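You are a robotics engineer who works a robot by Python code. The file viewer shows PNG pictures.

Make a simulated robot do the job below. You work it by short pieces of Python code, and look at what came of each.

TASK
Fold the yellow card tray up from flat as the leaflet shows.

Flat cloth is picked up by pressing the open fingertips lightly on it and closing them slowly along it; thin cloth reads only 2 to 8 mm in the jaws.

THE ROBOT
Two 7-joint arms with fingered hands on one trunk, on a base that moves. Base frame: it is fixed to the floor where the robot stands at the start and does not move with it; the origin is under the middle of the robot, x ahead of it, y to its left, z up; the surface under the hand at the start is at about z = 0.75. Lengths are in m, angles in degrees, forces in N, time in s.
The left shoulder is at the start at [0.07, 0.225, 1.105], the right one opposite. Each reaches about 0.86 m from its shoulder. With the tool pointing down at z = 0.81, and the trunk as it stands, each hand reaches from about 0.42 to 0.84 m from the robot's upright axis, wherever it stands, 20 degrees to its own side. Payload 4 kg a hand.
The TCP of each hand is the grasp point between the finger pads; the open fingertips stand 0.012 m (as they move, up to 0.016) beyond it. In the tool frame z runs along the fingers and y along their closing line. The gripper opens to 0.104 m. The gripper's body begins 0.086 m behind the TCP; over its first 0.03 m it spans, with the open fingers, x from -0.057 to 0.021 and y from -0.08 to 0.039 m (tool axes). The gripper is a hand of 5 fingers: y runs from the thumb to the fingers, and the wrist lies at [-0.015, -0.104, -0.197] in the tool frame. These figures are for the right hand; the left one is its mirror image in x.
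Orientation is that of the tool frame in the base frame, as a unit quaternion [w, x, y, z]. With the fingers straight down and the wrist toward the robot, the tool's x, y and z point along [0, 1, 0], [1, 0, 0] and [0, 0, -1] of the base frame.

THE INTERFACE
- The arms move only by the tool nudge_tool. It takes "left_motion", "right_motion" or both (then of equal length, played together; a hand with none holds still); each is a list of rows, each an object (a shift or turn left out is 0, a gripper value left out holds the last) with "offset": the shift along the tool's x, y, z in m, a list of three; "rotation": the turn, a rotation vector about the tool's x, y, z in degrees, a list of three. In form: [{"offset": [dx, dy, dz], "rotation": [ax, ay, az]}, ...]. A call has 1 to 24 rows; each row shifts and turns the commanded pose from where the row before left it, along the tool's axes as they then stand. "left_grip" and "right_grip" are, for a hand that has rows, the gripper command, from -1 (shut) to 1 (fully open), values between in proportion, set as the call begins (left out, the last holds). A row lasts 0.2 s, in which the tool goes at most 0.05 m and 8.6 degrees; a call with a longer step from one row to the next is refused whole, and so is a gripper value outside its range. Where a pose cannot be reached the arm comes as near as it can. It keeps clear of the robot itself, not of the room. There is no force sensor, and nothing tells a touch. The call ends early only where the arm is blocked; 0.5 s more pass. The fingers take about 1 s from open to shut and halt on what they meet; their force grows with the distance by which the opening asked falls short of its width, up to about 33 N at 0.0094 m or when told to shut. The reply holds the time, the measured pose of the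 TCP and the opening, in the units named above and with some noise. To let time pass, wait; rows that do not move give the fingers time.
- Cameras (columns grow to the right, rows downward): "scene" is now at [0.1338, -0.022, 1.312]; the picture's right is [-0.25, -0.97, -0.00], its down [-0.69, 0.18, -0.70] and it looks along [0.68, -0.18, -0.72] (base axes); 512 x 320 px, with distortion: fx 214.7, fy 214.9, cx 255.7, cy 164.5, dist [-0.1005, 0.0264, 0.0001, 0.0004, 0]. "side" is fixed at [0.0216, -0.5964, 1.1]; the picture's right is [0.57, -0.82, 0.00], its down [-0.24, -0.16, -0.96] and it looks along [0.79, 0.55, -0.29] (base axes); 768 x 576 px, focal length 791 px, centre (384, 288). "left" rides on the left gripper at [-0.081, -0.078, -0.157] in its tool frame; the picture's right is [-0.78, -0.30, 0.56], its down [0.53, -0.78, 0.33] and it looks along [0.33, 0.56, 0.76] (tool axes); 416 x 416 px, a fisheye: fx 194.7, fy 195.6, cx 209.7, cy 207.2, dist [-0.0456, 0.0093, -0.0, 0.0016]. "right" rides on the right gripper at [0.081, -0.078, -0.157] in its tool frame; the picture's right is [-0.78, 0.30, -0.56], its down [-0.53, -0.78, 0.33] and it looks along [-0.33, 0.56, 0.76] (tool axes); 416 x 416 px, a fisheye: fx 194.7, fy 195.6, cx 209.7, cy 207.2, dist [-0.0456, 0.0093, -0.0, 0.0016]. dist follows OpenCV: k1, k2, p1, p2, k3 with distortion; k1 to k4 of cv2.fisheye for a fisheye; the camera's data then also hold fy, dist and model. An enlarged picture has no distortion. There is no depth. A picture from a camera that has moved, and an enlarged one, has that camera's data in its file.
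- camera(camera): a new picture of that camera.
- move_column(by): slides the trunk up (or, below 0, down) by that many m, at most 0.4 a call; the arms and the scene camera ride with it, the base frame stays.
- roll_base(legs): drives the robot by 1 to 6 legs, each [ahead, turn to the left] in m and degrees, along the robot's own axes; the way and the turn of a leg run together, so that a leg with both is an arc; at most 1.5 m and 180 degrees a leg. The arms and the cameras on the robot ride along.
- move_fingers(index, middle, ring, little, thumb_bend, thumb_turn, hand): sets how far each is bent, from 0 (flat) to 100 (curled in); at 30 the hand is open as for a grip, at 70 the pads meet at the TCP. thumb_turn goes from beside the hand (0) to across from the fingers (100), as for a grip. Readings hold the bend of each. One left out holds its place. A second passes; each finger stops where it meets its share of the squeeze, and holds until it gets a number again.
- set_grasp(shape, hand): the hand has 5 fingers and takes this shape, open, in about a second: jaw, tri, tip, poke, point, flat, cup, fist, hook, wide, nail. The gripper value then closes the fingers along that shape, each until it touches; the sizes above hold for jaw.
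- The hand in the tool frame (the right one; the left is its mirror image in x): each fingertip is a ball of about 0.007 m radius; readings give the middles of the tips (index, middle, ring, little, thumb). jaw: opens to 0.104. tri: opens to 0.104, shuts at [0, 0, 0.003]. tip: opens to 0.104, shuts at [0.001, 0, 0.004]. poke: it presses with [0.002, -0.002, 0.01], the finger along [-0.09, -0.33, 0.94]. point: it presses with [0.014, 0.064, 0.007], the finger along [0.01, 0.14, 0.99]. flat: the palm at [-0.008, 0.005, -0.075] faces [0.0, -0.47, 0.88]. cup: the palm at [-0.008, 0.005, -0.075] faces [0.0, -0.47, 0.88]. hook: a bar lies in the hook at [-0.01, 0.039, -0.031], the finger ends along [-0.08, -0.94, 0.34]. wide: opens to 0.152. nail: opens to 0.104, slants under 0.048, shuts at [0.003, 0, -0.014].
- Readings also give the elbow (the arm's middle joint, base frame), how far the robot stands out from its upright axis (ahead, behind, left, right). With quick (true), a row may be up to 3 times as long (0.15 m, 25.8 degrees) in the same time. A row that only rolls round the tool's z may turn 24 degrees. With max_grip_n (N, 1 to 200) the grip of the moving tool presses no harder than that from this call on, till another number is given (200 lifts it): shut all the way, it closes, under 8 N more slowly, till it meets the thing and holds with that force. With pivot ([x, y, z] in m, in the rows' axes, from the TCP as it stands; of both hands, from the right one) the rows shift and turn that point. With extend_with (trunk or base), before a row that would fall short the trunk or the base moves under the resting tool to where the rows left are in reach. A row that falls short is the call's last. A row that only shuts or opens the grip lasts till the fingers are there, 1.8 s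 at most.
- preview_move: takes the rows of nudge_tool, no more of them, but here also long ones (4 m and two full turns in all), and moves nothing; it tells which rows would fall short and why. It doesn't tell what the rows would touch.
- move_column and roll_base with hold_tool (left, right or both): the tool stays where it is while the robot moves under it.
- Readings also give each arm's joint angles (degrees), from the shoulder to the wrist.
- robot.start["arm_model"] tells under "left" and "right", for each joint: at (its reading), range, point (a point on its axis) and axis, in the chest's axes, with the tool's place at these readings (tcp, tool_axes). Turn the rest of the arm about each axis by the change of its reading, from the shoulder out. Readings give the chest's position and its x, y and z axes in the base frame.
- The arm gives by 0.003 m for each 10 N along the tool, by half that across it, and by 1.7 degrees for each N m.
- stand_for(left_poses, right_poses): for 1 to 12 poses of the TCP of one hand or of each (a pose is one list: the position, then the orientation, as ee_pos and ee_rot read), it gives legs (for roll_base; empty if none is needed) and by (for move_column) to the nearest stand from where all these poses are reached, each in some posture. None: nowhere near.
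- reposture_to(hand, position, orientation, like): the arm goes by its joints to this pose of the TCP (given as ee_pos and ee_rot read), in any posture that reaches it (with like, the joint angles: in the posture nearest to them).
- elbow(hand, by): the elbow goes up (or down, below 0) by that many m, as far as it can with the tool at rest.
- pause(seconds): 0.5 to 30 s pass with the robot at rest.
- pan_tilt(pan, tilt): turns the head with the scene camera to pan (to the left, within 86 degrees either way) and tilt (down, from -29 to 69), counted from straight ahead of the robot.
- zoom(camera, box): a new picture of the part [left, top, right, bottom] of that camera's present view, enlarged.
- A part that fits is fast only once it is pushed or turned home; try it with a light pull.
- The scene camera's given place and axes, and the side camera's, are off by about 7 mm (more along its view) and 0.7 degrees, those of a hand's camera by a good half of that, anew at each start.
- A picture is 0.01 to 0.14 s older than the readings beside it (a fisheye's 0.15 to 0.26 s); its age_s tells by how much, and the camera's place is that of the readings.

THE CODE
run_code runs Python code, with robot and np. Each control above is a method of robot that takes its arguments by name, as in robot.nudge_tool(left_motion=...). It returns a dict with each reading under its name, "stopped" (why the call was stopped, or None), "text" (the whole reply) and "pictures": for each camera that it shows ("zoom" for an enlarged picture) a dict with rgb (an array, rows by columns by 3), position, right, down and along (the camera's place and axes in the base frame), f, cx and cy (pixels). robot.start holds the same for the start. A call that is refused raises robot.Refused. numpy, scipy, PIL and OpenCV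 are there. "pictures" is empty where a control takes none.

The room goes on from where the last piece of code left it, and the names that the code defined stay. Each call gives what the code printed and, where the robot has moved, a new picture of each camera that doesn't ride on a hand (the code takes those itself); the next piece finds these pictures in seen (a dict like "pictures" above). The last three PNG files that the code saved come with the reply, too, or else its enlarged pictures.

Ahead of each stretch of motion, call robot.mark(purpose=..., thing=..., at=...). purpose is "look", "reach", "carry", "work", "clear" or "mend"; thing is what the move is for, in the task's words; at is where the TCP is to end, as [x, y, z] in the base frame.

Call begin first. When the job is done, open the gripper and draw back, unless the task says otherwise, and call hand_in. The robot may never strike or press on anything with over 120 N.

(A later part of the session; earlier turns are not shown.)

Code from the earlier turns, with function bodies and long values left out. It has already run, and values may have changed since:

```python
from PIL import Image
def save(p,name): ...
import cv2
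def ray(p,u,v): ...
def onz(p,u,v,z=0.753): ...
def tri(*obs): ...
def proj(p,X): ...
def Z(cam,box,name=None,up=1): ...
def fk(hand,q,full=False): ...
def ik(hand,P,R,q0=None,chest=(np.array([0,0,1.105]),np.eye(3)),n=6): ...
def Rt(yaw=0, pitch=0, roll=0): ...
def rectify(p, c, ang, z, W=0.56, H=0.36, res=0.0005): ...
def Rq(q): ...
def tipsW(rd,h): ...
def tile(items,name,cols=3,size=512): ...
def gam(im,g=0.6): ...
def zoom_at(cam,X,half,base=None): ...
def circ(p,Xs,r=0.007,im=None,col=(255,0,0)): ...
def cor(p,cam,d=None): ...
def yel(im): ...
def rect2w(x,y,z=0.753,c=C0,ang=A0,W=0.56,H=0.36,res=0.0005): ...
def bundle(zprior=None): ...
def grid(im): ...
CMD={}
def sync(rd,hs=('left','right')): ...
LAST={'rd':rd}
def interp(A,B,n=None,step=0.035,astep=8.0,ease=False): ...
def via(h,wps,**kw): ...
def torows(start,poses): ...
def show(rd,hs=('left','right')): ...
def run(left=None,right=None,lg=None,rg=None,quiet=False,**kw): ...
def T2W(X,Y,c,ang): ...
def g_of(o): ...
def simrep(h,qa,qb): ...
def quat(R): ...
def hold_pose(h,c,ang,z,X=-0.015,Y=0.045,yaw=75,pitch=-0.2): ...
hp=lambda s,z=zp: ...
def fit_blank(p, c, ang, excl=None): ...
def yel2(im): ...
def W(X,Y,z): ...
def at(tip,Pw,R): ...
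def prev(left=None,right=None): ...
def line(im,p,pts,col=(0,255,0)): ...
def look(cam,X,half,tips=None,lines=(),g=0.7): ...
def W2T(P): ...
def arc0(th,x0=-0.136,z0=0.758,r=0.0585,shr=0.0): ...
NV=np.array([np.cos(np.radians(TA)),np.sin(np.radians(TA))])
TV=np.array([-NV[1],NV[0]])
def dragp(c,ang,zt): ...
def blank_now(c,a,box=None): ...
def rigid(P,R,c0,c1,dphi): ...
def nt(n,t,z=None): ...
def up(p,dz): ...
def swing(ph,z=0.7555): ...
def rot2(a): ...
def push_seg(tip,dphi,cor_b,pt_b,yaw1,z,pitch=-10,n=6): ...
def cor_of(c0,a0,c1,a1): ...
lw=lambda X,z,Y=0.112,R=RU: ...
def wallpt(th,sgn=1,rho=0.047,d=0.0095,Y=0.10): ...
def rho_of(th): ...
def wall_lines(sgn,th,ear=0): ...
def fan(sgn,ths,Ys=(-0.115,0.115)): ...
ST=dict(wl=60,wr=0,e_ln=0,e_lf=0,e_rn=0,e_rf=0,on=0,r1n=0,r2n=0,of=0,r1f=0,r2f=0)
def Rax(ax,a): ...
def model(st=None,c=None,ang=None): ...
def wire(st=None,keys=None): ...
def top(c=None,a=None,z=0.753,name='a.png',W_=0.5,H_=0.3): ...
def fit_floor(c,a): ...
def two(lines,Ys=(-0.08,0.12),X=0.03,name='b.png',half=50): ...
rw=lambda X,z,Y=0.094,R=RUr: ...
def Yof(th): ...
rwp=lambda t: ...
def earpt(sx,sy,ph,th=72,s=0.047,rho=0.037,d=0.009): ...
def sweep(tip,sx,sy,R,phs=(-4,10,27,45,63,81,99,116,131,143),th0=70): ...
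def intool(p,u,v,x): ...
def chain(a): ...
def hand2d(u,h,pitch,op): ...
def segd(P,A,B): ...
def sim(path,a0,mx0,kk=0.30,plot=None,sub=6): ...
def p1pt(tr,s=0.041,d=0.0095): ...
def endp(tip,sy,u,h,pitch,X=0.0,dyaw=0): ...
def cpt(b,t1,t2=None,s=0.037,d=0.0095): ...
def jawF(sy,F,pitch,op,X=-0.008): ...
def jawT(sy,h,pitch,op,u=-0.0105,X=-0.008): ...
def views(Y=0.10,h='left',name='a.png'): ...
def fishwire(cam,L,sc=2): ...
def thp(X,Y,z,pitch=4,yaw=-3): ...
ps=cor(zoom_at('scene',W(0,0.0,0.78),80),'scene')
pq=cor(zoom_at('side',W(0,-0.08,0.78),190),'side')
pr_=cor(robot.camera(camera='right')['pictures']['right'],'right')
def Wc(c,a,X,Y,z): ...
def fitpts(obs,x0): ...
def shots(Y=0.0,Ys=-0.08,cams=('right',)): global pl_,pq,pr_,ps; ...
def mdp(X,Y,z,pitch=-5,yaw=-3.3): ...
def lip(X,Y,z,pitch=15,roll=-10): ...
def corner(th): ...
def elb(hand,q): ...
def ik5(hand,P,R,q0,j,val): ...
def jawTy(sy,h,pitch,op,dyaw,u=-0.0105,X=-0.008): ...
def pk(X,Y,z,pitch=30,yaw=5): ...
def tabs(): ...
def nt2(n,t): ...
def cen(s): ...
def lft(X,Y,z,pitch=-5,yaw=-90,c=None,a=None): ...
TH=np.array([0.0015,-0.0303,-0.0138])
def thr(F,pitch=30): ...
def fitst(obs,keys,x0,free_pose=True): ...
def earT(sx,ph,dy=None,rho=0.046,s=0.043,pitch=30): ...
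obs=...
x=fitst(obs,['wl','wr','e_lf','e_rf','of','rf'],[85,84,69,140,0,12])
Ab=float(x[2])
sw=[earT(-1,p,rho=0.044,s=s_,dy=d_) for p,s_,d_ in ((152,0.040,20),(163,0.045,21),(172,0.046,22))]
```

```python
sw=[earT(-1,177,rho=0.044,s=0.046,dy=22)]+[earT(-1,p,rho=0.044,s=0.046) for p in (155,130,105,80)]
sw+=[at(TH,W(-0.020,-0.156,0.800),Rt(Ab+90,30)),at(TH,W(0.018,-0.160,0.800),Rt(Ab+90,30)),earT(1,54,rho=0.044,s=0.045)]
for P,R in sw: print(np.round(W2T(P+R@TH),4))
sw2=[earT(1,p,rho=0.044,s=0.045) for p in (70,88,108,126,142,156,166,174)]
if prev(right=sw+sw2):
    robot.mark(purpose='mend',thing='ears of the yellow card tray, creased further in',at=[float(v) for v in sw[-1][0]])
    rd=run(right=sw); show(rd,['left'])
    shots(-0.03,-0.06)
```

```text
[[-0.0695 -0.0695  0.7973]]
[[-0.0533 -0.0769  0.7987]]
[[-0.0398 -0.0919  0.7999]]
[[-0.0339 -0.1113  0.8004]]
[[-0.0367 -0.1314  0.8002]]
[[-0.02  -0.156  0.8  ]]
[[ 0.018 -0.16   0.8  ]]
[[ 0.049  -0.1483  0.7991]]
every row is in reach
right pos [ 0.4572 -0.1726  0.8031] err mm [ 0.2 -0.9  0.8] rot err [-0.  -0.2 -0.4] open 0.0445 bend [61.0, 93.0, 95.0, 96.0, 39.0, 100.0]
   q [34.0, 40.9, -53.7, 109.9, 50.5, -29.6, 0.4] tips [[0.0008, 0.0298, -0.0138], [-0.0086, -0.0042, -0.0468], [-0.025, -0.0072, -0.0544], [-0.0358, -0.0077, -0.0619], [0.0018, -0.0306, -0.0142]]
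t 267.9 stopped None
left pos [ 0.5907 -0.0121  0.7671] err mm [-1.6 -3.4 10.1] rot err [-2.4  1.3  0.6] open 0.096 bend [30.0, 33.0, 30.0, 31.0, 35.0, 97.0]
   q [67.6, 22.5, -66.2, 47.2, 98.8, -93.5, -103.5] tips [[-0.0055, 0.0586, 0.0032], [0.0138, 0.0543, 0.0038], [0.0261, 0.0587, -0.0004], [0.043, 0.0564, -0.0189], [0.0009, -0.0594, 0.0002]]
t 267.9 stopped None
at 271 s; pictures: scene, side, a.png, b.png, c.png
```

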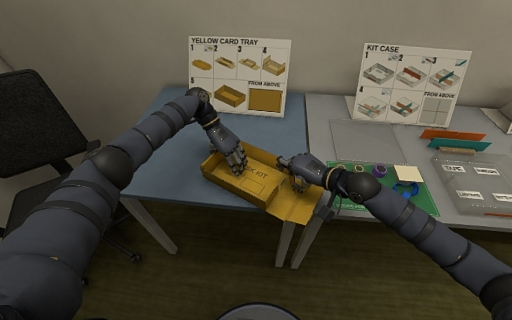

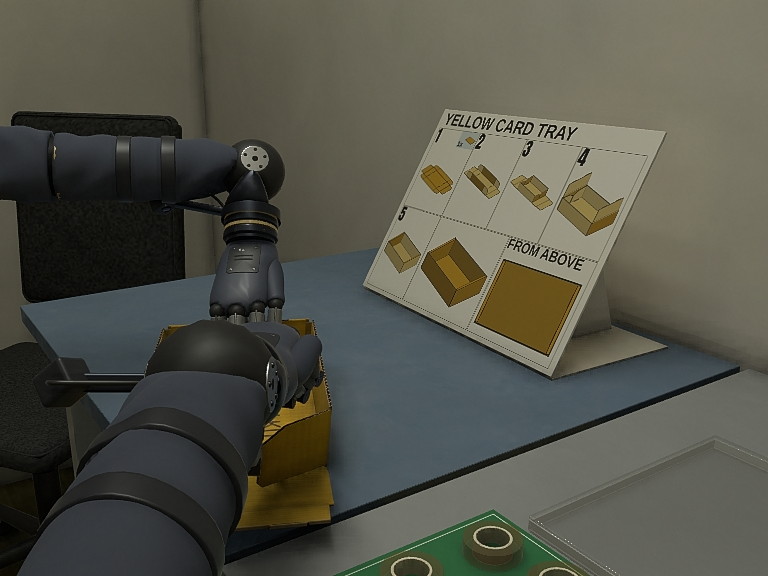

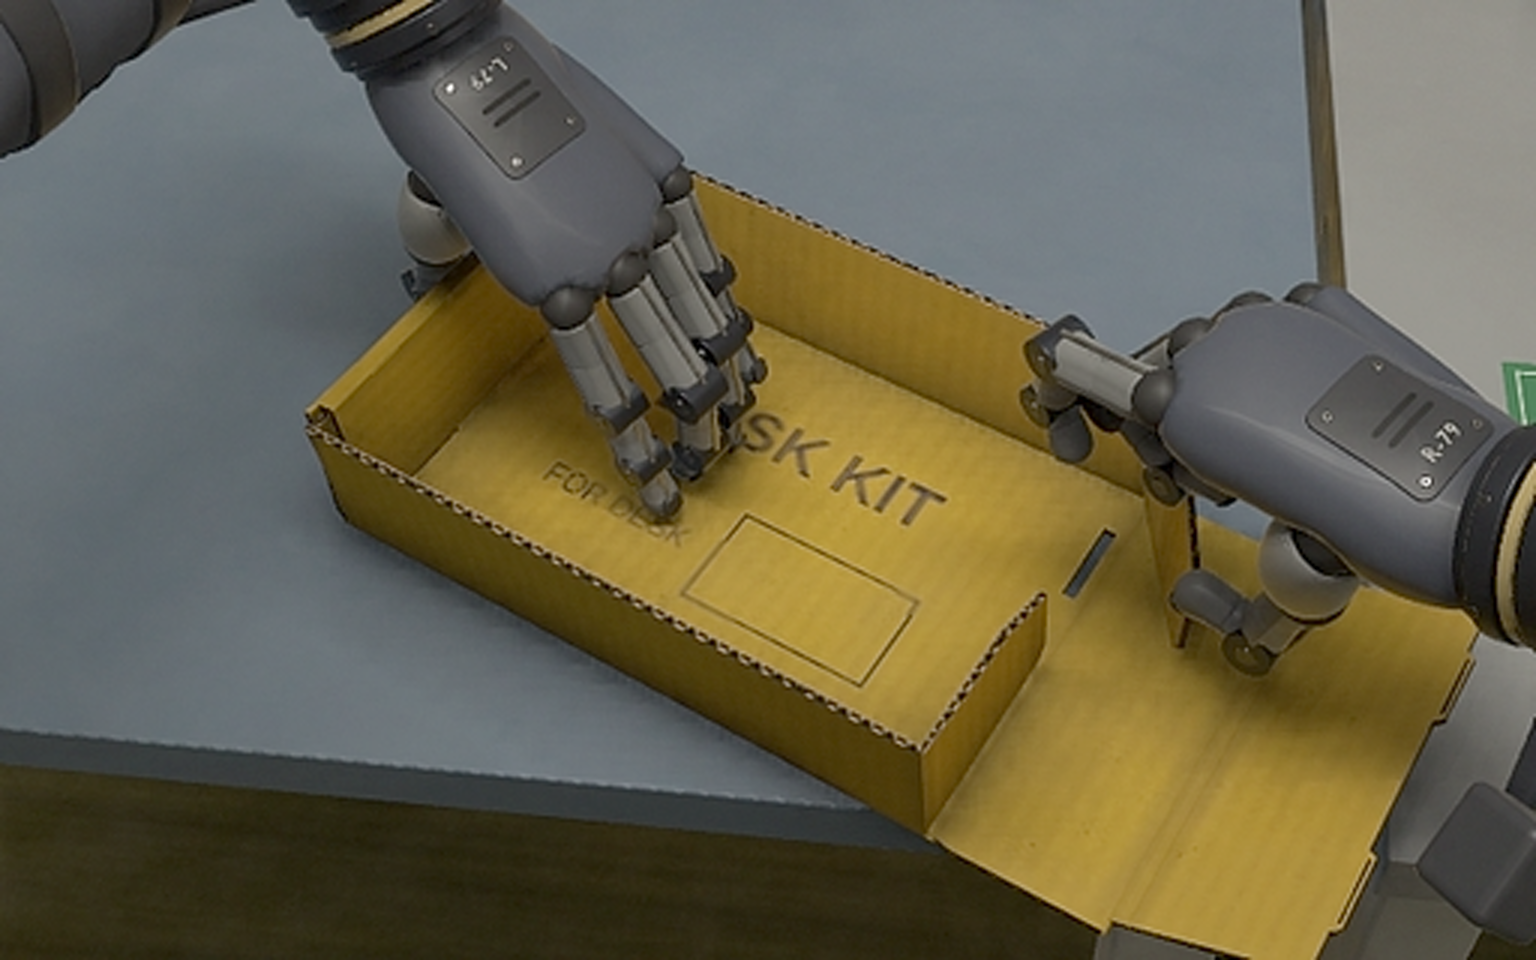

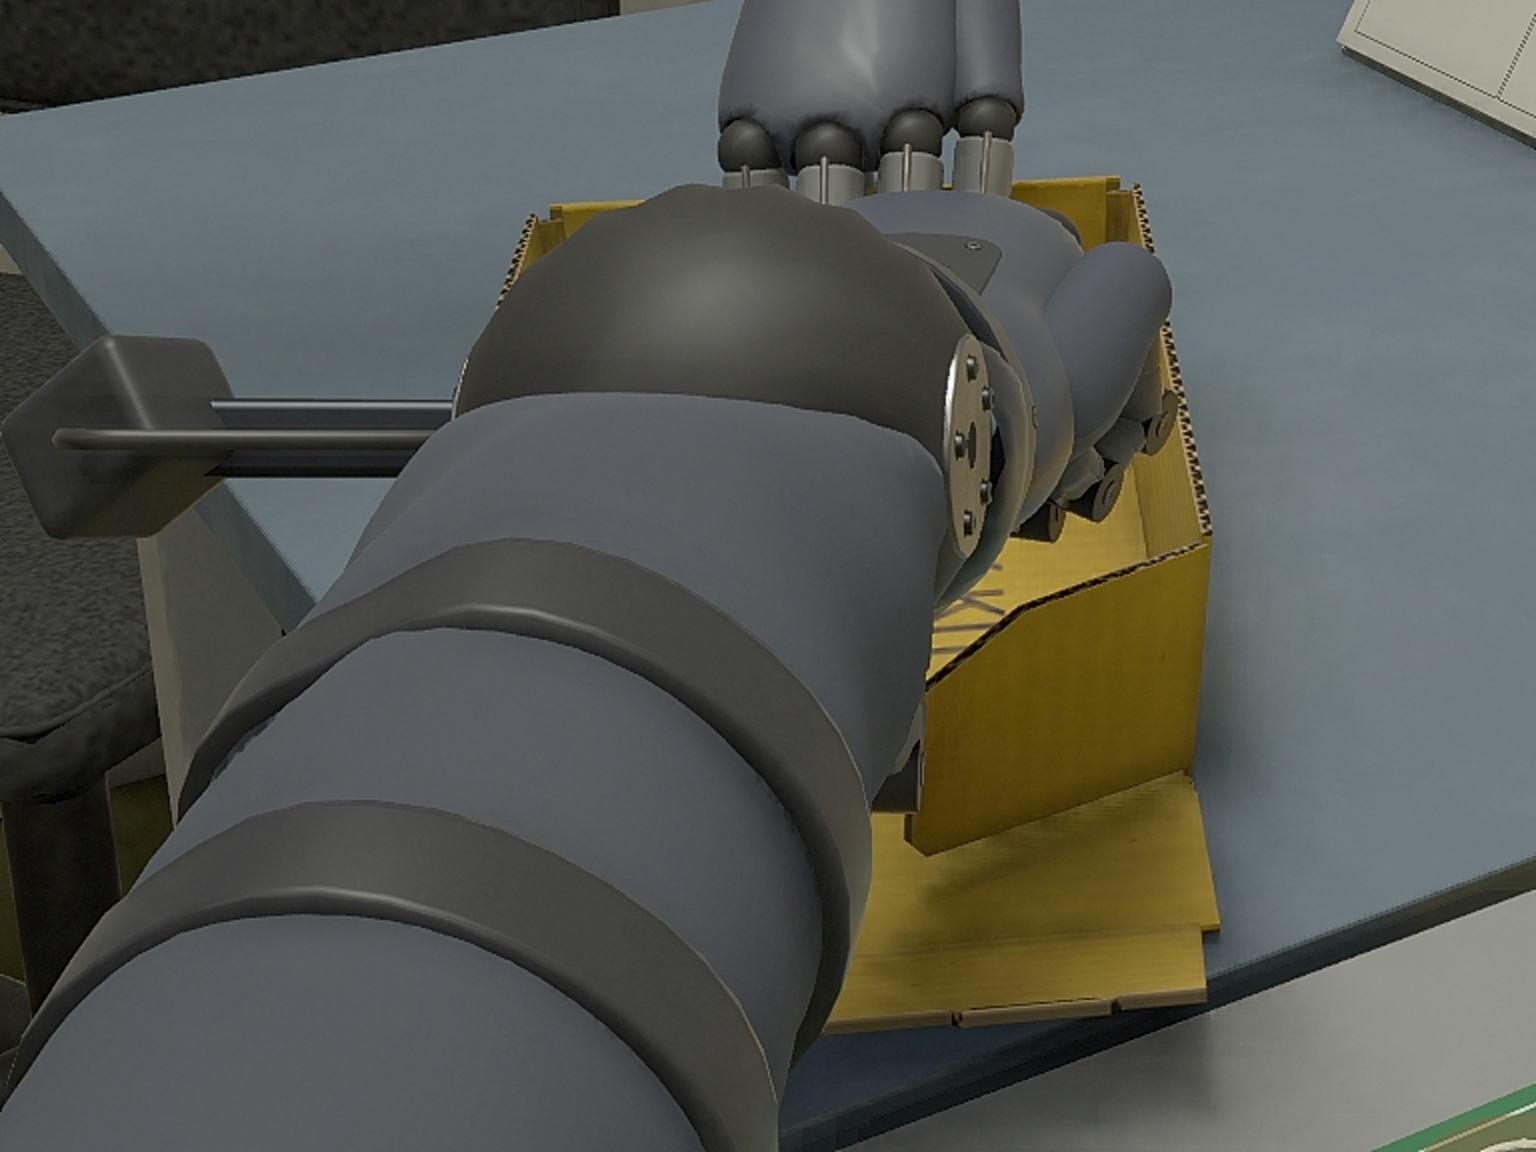

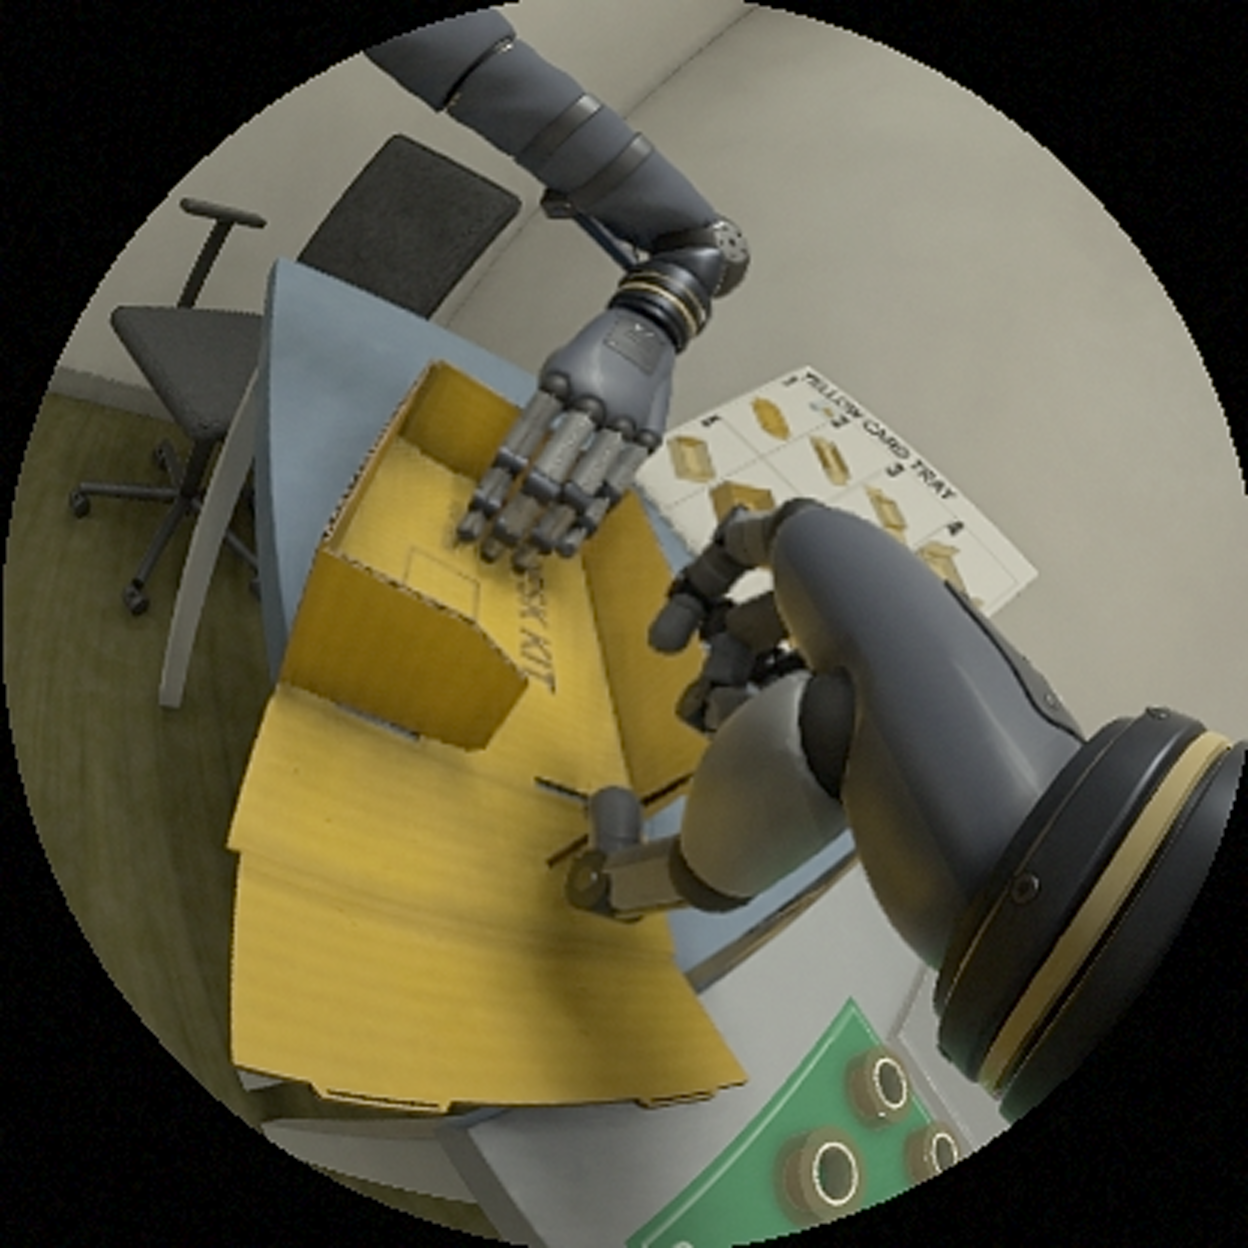

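```python
obs=[(ps,3,(307,428),('wr',1)),(ps,3,(922,748),('wr',2)),(pq,2,(1137,187),('wl',1)),(pq,2,(1208,538),('wl',2)),(pq,2,(533,216),('wr',1)),
(ps,3,(1107,531),('slot1-1',1)),(ps,3,(1062,592),('slot1-1',0)),(ps,3,(1182,646),('e_lf',4)),(pq,2,(1018,612),('e_lf',2)),(pq,2,(926,690),('e_lf',3)),(pr_,3,(550,863),('e_lf',4)),
(ps,3,(1044,595),('e_rf',3)),(pr_,3,(527,680),('e_rf',3)),(pr_,3,(480,623),('e_rf',2)),
(pq,2,(1219,928),('of',1)),(pq,2,(1206,993),('r2f',1)),(ps,3,(1103,932),('of',2)),(pr_,3,(327,548),('wr',2)),(pr_,3,(229,847),('of',2)),(pr_,3,(746,1081),('r2f',1)),(pr_,3,(233,1062),('r2f',2))]
x=fitst(obs,['wl','wr','e_lf','e_rf','of','rf'],[85,84,50,88,0,12])
Cb=np.array(x[:2]); Ab=float(x[2]); ST.update(wl=x[3],wr=x[4],e_lf=x[5],e_rf=x[6])
print(Cb,Ab,Cb@NV[:2],Cb@TV[:2])
print(np.round(W2T(tipsW(LAST['rd'],'right')),4)); print(np.round(W2T(tipsW(LAST['rd'],'left')),4)); print(np.round(W2T(model()['e_lf']),4))
a=look('scene',W(0.04,-0.15,0.79),30,lines=wire(None,['e_lf']),tips=tipsW(LAST['rd'],'right'))
b=look('right',W(0.04,-0.15,0.79),60)
c=look('left',W(0.0,-0.10,0.78),80)
Image.fromarray(cv2.resize(a,None,fx=2,fy=2)).save('a.png');Image.fromarray(cv2.resize(b,None,fx=2,fy=2)).save('b.png');Image.fromarray(cv2.resize(c,None,fx=2,fy=2)).save('c.png')
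```

```text
shift [0.0071 0.0046] 10.56 {'wl': np.float64(84.8), 'wr': np.float64(84.0), 'e_lf': np.float64(55.6), 'e_rf': np.float64(88.1), 'of': np.float64(0.2), 'rf': np.float64(11.6)} res [-0.2 -0.6 -1.7  0.4 -0.3 -1.5 -0.9 -2.5  0.3 -1.9 -0.5  0.8  0.5  1.4
 -0.   1.3  1.  -2.9 -1.8 -0.6  1.2  1.3 -0.  -0.6  2.7  0.8 -0.2 -0.8
 -1.1  0.1 -0.6 -0.3  0.5  1.2  1.2 -2.3  1.1  1.4  1.4  1.3  0.7  1.3]
[ 0.5347 -0.0707] -46.955808989243 0.5240505601797242 0.1274679022787789
[[ 0.0243 -0.1075  0.83  ]
 [ 0.0248 -0.1545  0.8415]
 [ 0.0397 -0.1639  0.8466]
 [ 0.0495 -0.17    0.8528]
 [ 0.0135 -0.1588  0.8   ]]
[[-0.0183  0.0239  0.7611]
 [ 0.0015  0.0254  0.7612]
 [ 0.0129  0.0191  0.7654]
 [ 0.0294  0.0182  0.7844]
 [ 0.0048  0.1395  0.7696]]
[[ 0.0768 -0.115   0.756 ]
 [ 0.0816 -0.115   0.8088]
 [ 0.0428 -0.1416  0.8103]
 [ 0.0211 -0.1557  0.7992]
 [ 0.018  -0.1557  0.7653]
 [ 0.0217 -0.1529  0.761 ]]
at 274 s; pictures: a.png, b.png, c.png
```

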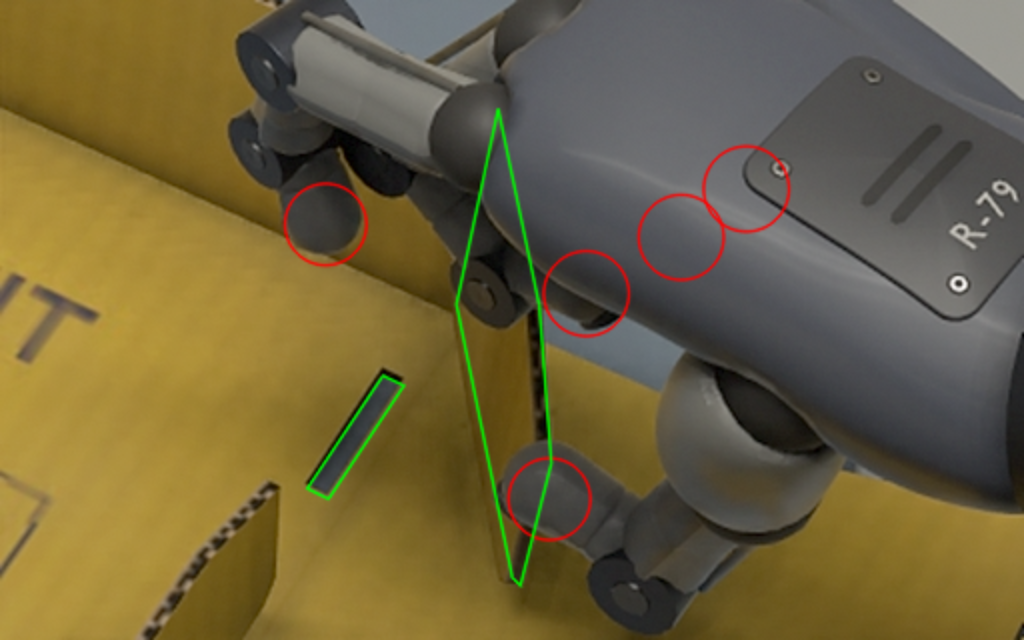

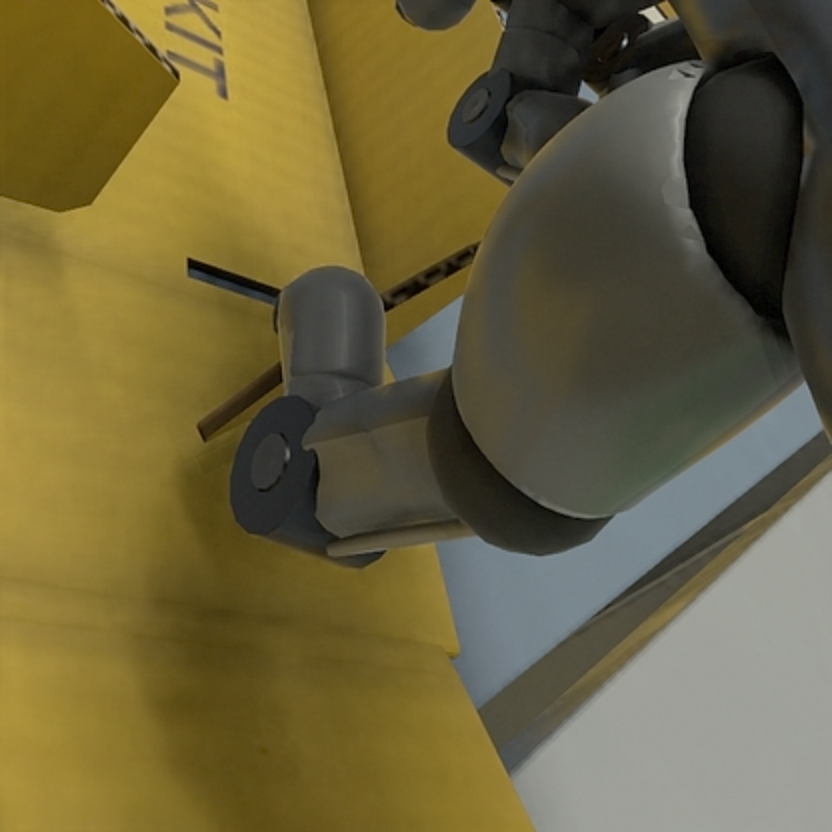

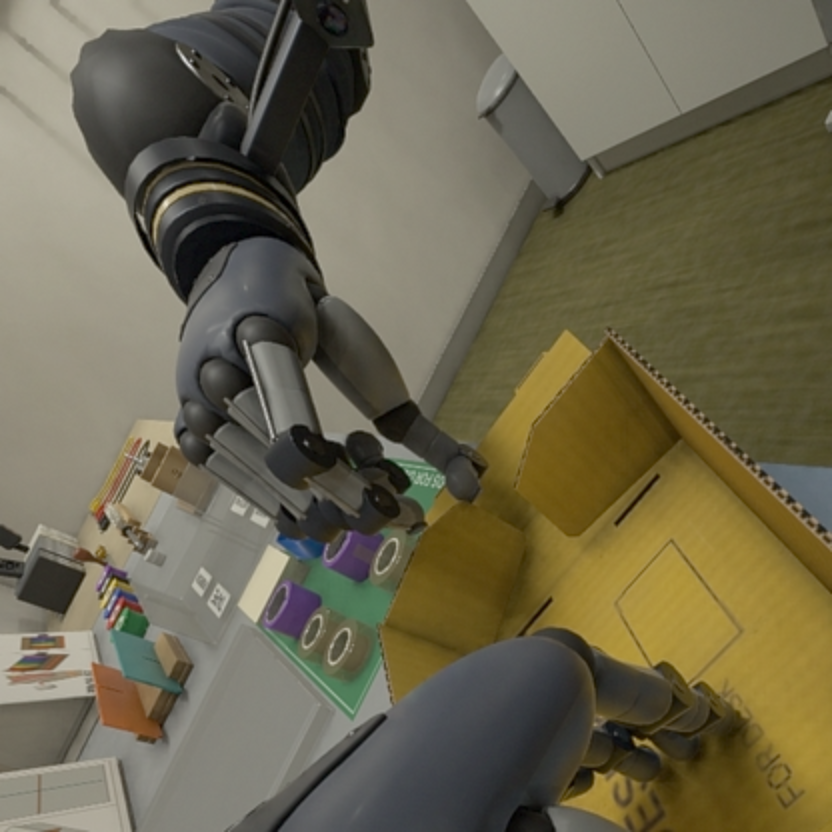

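```python
Rc=CMD['right'][1]; print(np.round(W2T(CMD['right'][0]+Rc@TH),4))
pre=[at(TH,W(*p),Rc) for p in ((0.010,-0.166,0.812),(0.030,-0.172,0.822),(0.054,-0.164,0.816),(0.056,-0.157,0.799))]
sw=[earT(1,p,rho=0.044,s=0.045,dy=d_) for p,d_ in ((58,-10.5),(76,-11),(94,-12),(112,-14),(128,-16),(142,-18),(155,-20))]
if prev(right=pre+sw):
    robot.mark(purpose='mend',thing='far ear of the yellow card tray, creased further in',at=[float(v) for v in sw[-1][0]])
    rd=run(right=pre+sw); show(rd,['left'])
    print(np.round(W2T(tipsW(rd,'right')),4))
    shots(0.0,-0.04)
```

```text
[[ 0.0132 -0.158   0.7991]]
every row is in reach
right pos [ 0.5464 -0.1535  0.8001] err mm [ 0.8 -2.1 -1.8] rot err [-0.4  0.2 -0.2] open 0.0463 bend [61.0, 93.0, 95.0, 96.0, 39.0, 100.0]
   q [36.3, 23.5, -49.5, 96.0, 34.2, -36.3, 8.5] tips [[0.0008, 0.0298, -0.0138], [-0.0086, -0.0042, -0.0468], [-0.025, -0.0072, -0.0544], [-0.0358, -0.0077, -0.0619], [0.0005, -0.031, -0.014]]
t 278.5 stopped None
left pos [ 0.5919 -0.0105  0.7685] err mm [-0.4 -1.8 11.5] rot err [-2.1  1.5  0.4] open 0.0976 bend [30.0, 30.0, 30.0, 31.0, 35.0, 97.0]
   q [67.7, 22.4, -66.3, 46.9, 98.8, -93.9, -103.8] tips [[-0.0055, 0.0586, 0.0032], [0.0109, 0.0597, 0.0037], [0.0261, 0.0587, -0.0004], [0.043, 0.0564, -0.0189], [0.0009, -0.0594, 0.0002]]
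t 278.5 stopped None
[[ 0.0742 -0.0298  0.8268]
 [ 0.0671 -0.076   0.8387]
 [ 0.0803 -0.0877  0.8439]
 [ 0.089  -0.0953  0.8503]
 [ 0.0564 -0.0796  0.7969]]
at 281 s; pictures: scene, side, a.png, b.png, c.png
```

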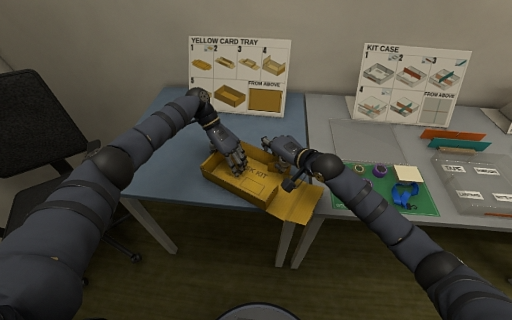

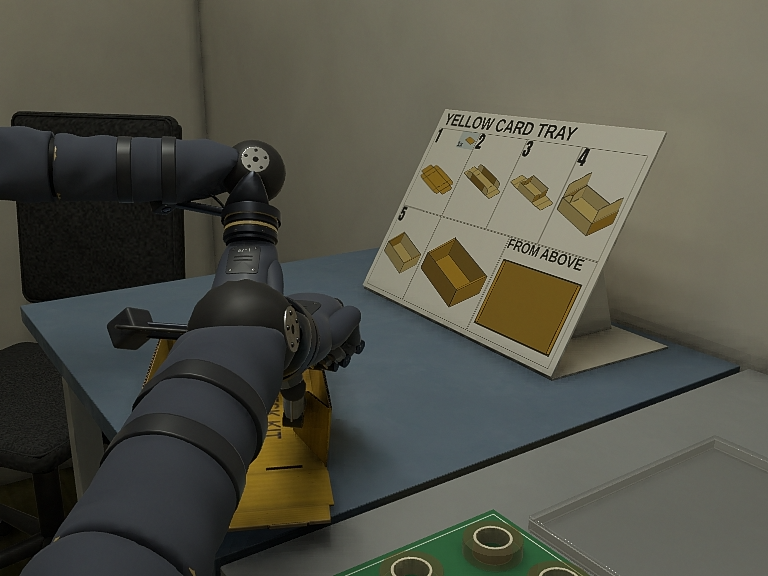

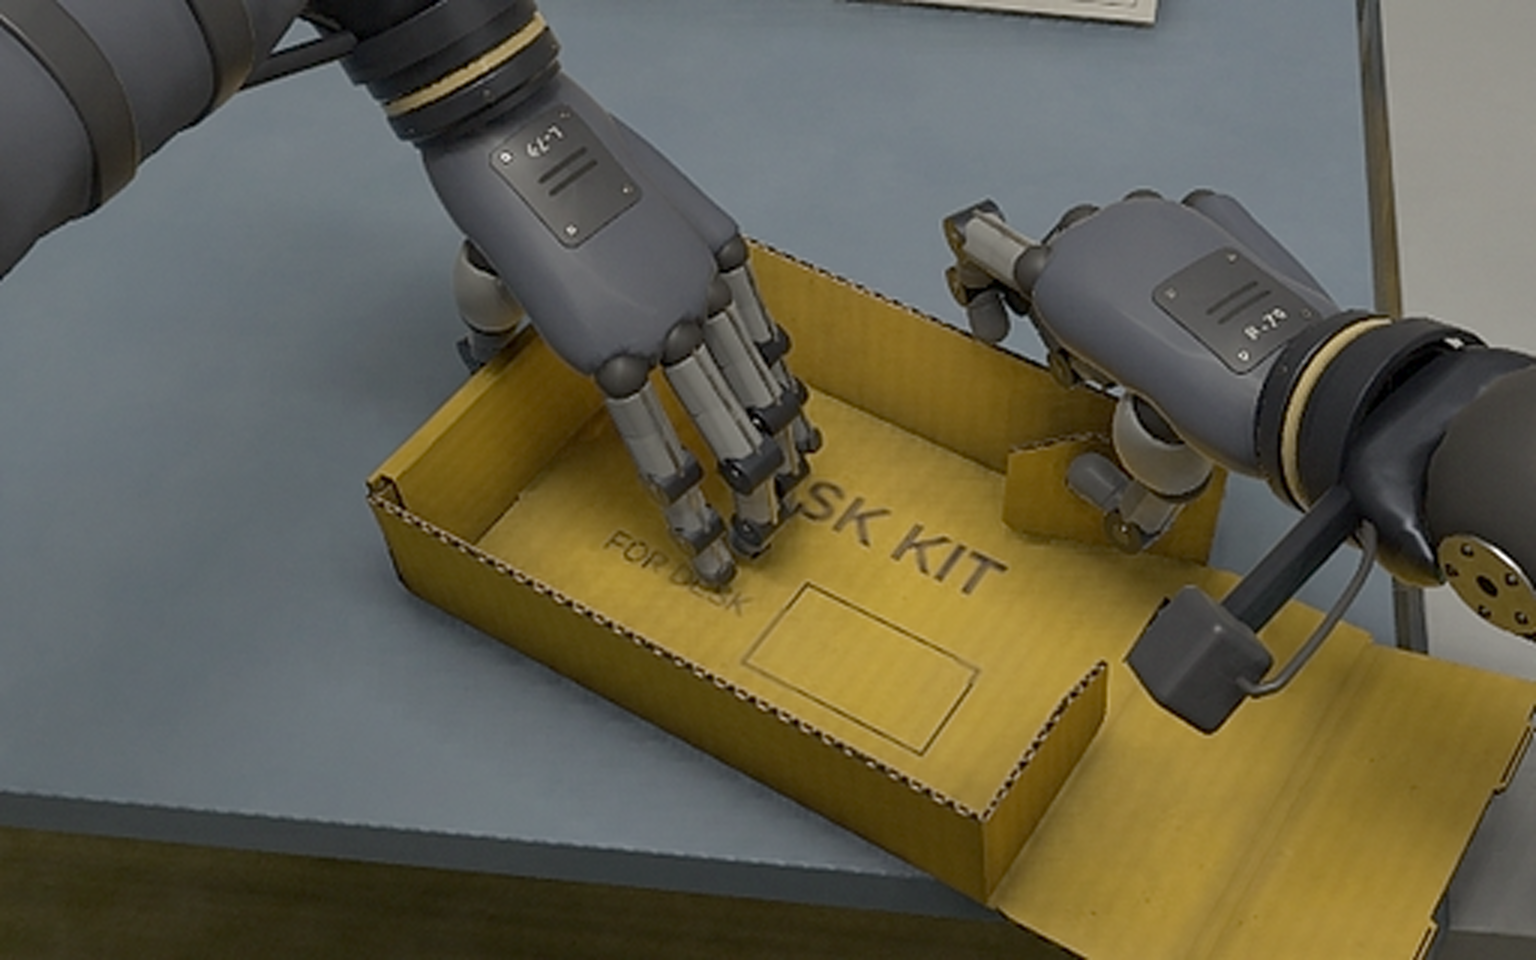

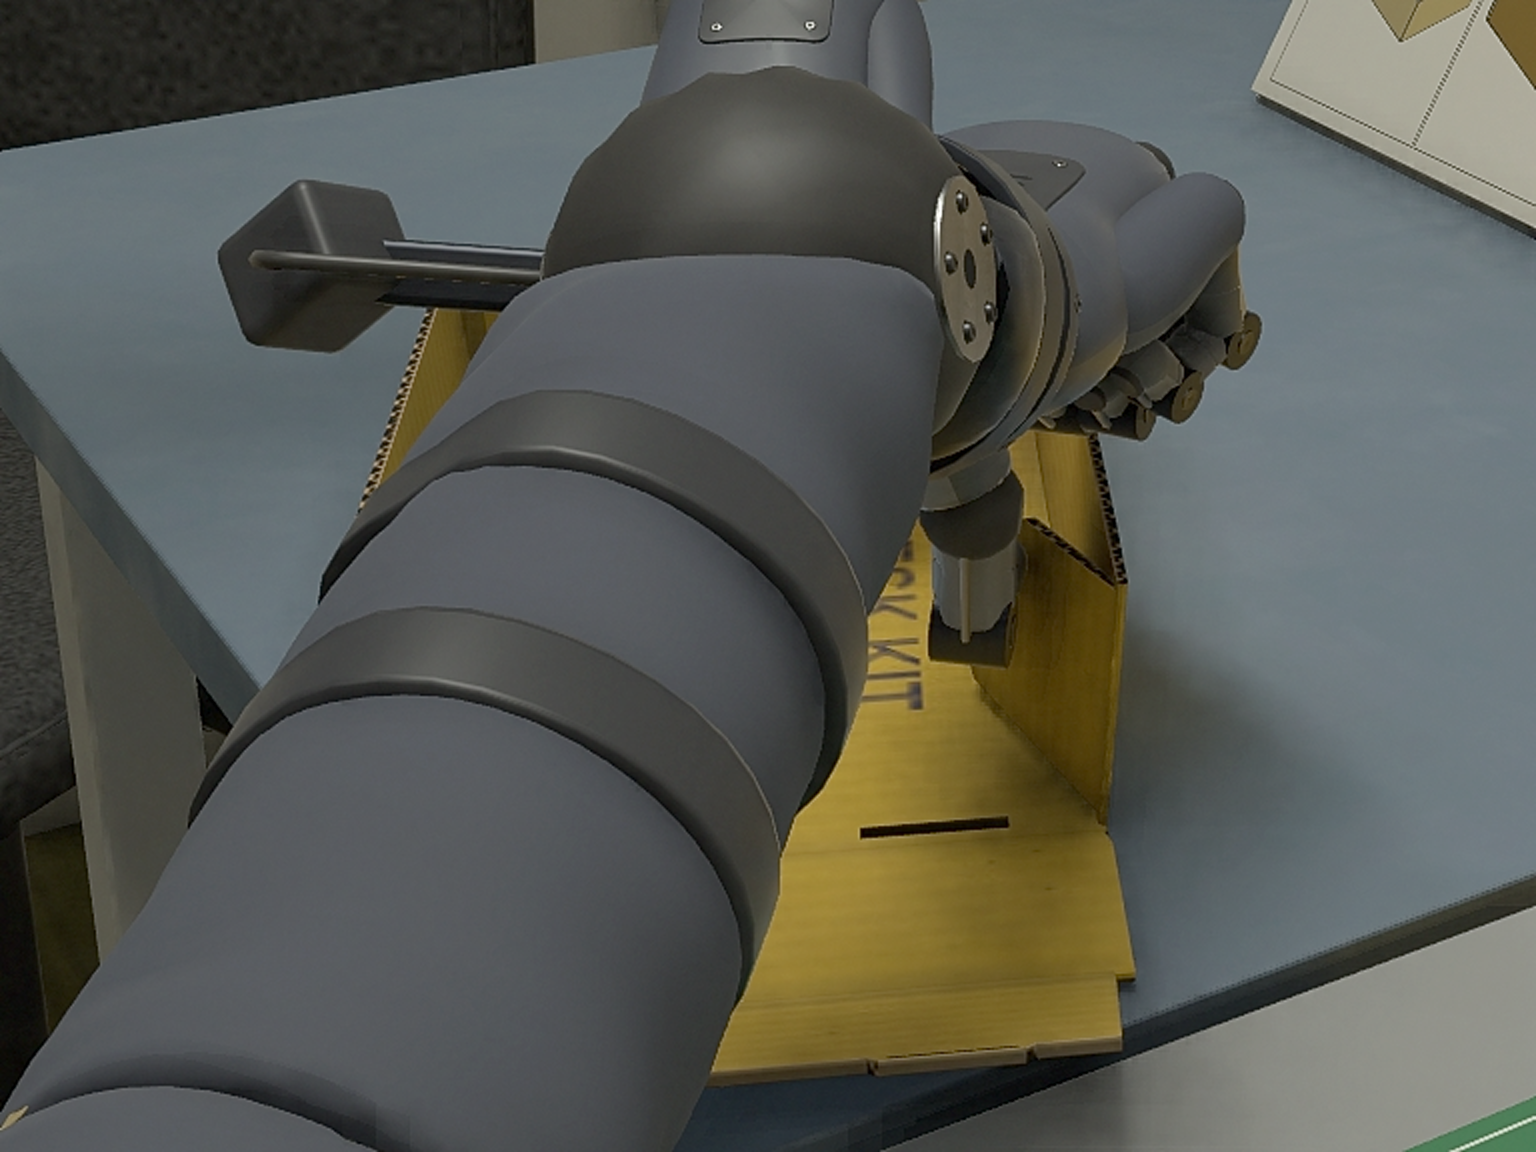

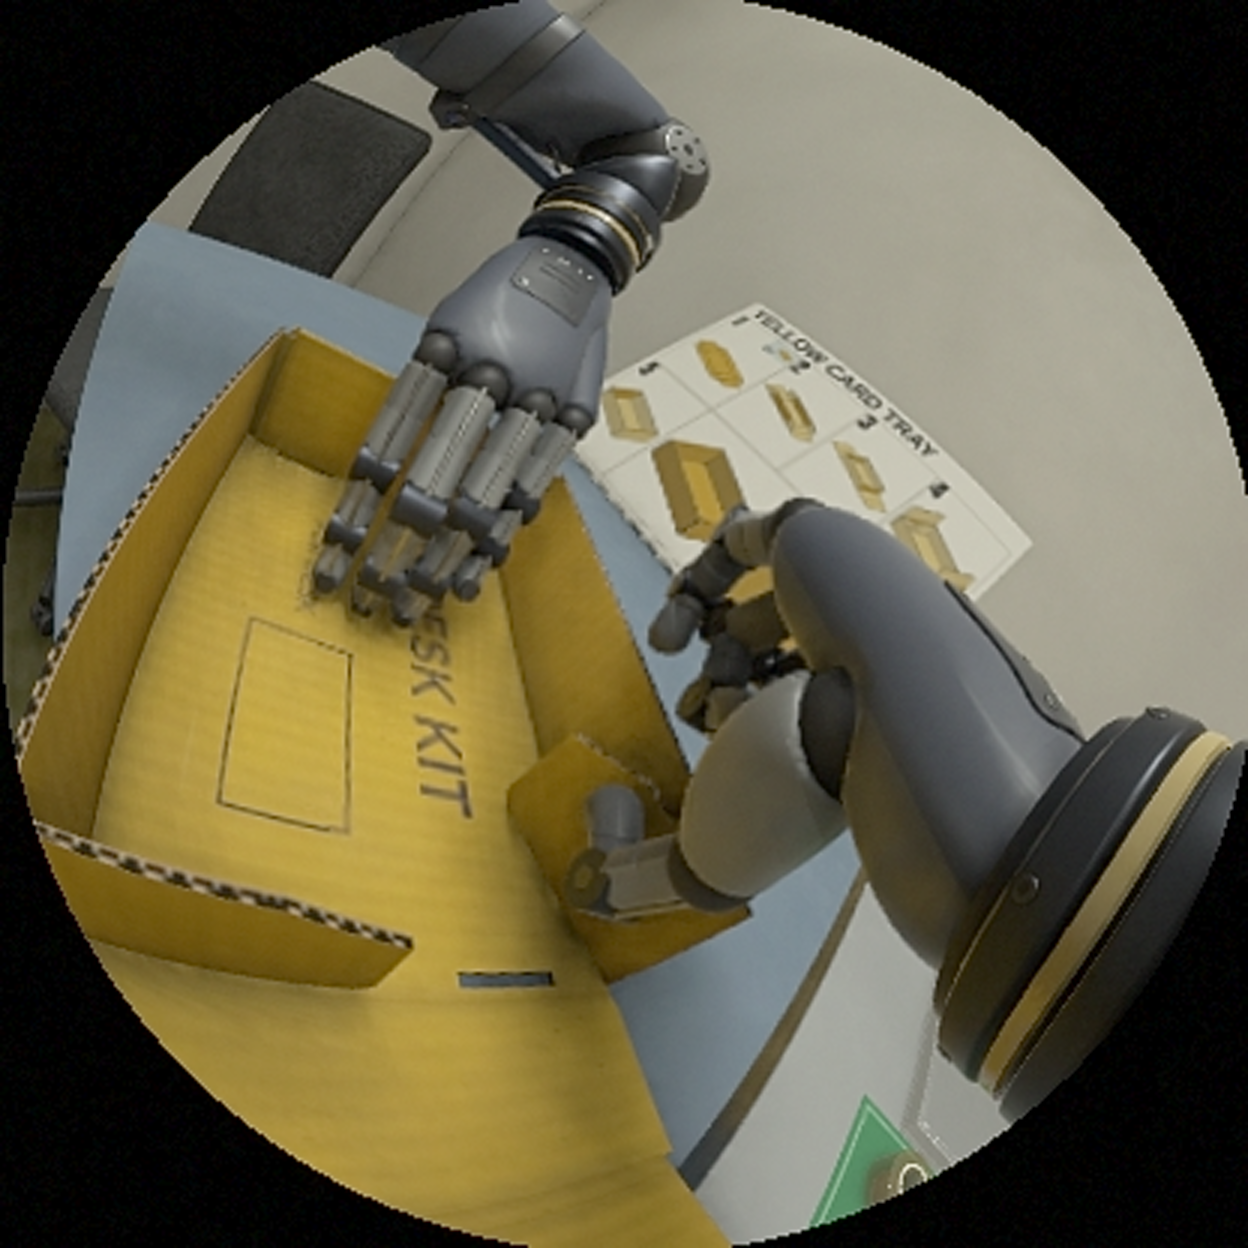

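```python
old=[(-0.109,0.009),(-0.1065,0.022),(-0.101,0.038),(-0.090,0.059),(-0.074,0.078),(-0.054,0.093),(-0.033,0.1026),(-0.0106,0.107),(0.0074,0.107),(0.0186,0.103),(0.029,0.0976),(0.037,0.089)]
a_,m_,o_=sim([(u,h,30,0.046) for u,h in old],[0,12,12],[0,24,24],plot='a.png')
for wp,b,caps in o_:
    c=chain(b); tt=wp[:2]; e=(c[3]-c[2])/np.linalg.norm(c[3]-c[2]); print(wp[:2],np.degrees(b).round(0),'s',round((tt-c[2])@e,4))
```

```text
[-0.109  0.009] [ 0. 12. 12.] s 0.0401
[-0.1065  0.022 ] [ 6. 13. 13.] s 0.0399
[-0.101  0.038] [13. 15. 15.] s 0.0395
[-0.09   0.059] [24. 18. 17.] s 0.04
[-0.074  0.078] [35. 21. 19.] s 0.041
[-0.054  0.093] [45. 24. 22.] s 0.0426
[-0.033   0.1026] [50. 31. 28.] s 0.0478
[-0.0106  0.107 ] [41. 40. 39.] s 0.0699
[0.0074 0.107 ] [26. 20. 20.] s 0.0413
[0.0186 0.103 ] [26. 20. 20.] s 0.0331
[0.029  0.0976] [26. 20. 20.] s 0.0239
[0.037 0.089] [26. 20. 20.] s 0.0128
at 281 s; pictures: a.png
```

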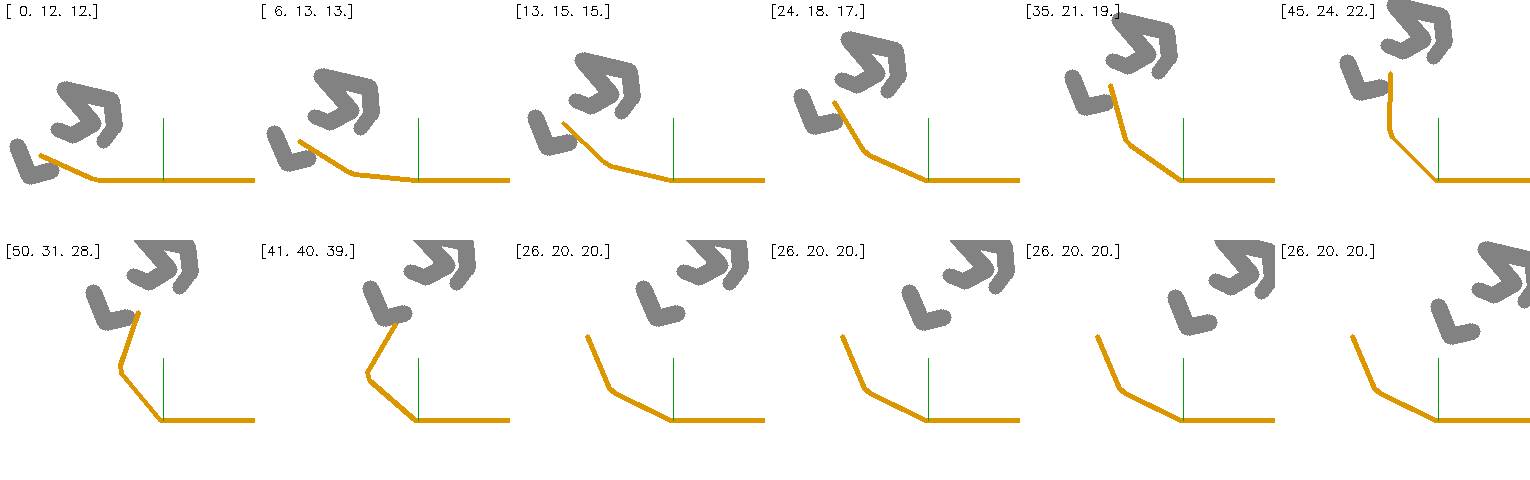

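```python
XT=-0.035
def thr(F,pitch=30,dy=-5): return endp(TH,-1,F[0],F[1],pitch,XT,dy)
st1=[(-0.109,0.009),(-0.104,0.020),(-0.096,0.036),(-0.085,0.053),(-0.070,0.069)]
a_,m_,o_=sim([(u,h,30,0.046) for u,h in st1],[0,12,12],[0,24,24])
for wp,b,caps in o_:
    c=chain(b); tt=wp[:2]; e=(c[3]-c[2])/np.linalg.norm(c[3]-c[2]); print(wp[:2],np.degrees(b).round(0),'s',round((tt-c[2])@e,4))
sw=[earT(1,p,rho=0.044,s=0.046,dy=d_) for p,d_ in ((167,-21),(176,-22),(155,-20),(130,-16),(105,-12),(80,-10))]
sw+=[at(TH,W(*p),Rt(Ab+90+d_,30)) for p,d_ in (((0.028,-0.165,0.803),-9),((0.006,-0.200,0.805),-8),((-0.018,-0.236,0.804),-7),((-0.033,-0.261,0.792),-6))]
ap=[thr(F) for F in ((-0.1455,0.022),(-0.141,0.009),(-0.126,0.008),(-0.111,0.008))]
for P,R in sw+ap: 
    p=P+R@TH; print(np.round(W2T(p),4),round(p[:2]@NV[:2],3),round(p[:2]@TV[:2],3))
ok=prev(right=sw+ap+[thr(F) for F in st1[1:]])
if ok:
    robot.mark(purpose='mend',thing='far ear of the yellow card tray, creased further in',at=[float(v) for v in sw[1][0]])
    rd=run(right=sw); show(rd,['left'])
    shots(-0.07,-0.1)
```

```text
[-0.109  0.009] [ 0. 12. 12.] s 0.0401
[-0.104  0.02 ] [ 6. 13. 13.] s 0.0369
[-0.096  0.036] [15. 15. 15.] s 0.0336
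[-0.085  0.053] [25. 17. 16.] s 0.0315
[-0.07   0.069] [36. 20. 19.] s 0.0303
[[ 0.0618 -0.0721  0.798 ]] 0.548 0.036
[[ 0.0687 -0.0697  0.7974]] 0.556 0.035
[[ 0.0533 -0.0769  0.7987]] 0.539 0.035
[[ 0.0398 -0.0919  0.7999]] 0.52 0.027
[[ 0.0339 -0.1113  0.8004]] 0.506 0.012
[[ 0.0367 -0.1314  0.8002]] 0.5 -0.007
[[ 0.028 -0.165  0.803]] 0.478 -0.033
[[ 0.006 -0.2    0.805]] 0.443 -0.055
[[-0.018 -0.236  0.804]] 0.405 -0.077
[[-0.033 -0.261  0.792]] 0.381 -0.093
[[-0.035  -0.263   0.7735]] 0.378 -0.094
[[-0.035  -0.2585  0.7605]] 0.38 -0.09
[[-0.035  -0.2435  0.7595]] 0.387 -0.077
[[-0.035  -0.2285  0.7595]] 0.393 -0.063
every row is in reach
right pos [ 0.3495 -0.2038  0.7935] err mm [ 0.7  2.1 -1.7] rot err [-0.2 -0.3 -0.3] open 0.046 bend [61.0, 93.0, 95.0, 96.0, 39.0, 100.0]
   q [26.2, 61.4, -56.3, 123.0, 62.6, -16.8, -9.6] tips [[0.0008, 0.0298, -0.0138], [-0.0086, -0.0042, -0.0468], [-0.025, -0.0072, -0.0544], [-0.0358, -0.0077, -0.0619], [0.0005, -0.031, -0.014]]
t 285.8 stopped None
left pos [ 0.5917 -0.0108  0.7686] err mm [-0.6 -2.1 11.6] rot err [-2.1  1.5  0.4] open 0.0976 bend [30.0, 30.0, 30.0, 31.0, 35.0, 97.0]
   q [67.7, 22.4, -66.3, 46.9, 98.8, -93.9, -103.8] tips [[-0.0055, 0.0586, 0.0032], [0.0109, 0.0597, 0.0037], [0.0261, 0.0587, -0.0004], [0.043, 0.0564, -0.0189], [0.0009, -0.0594, 0.0002]]
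t 285.8 stopped None
at 289 s; pictures: scene, side, a.png, b.png, c.png
```

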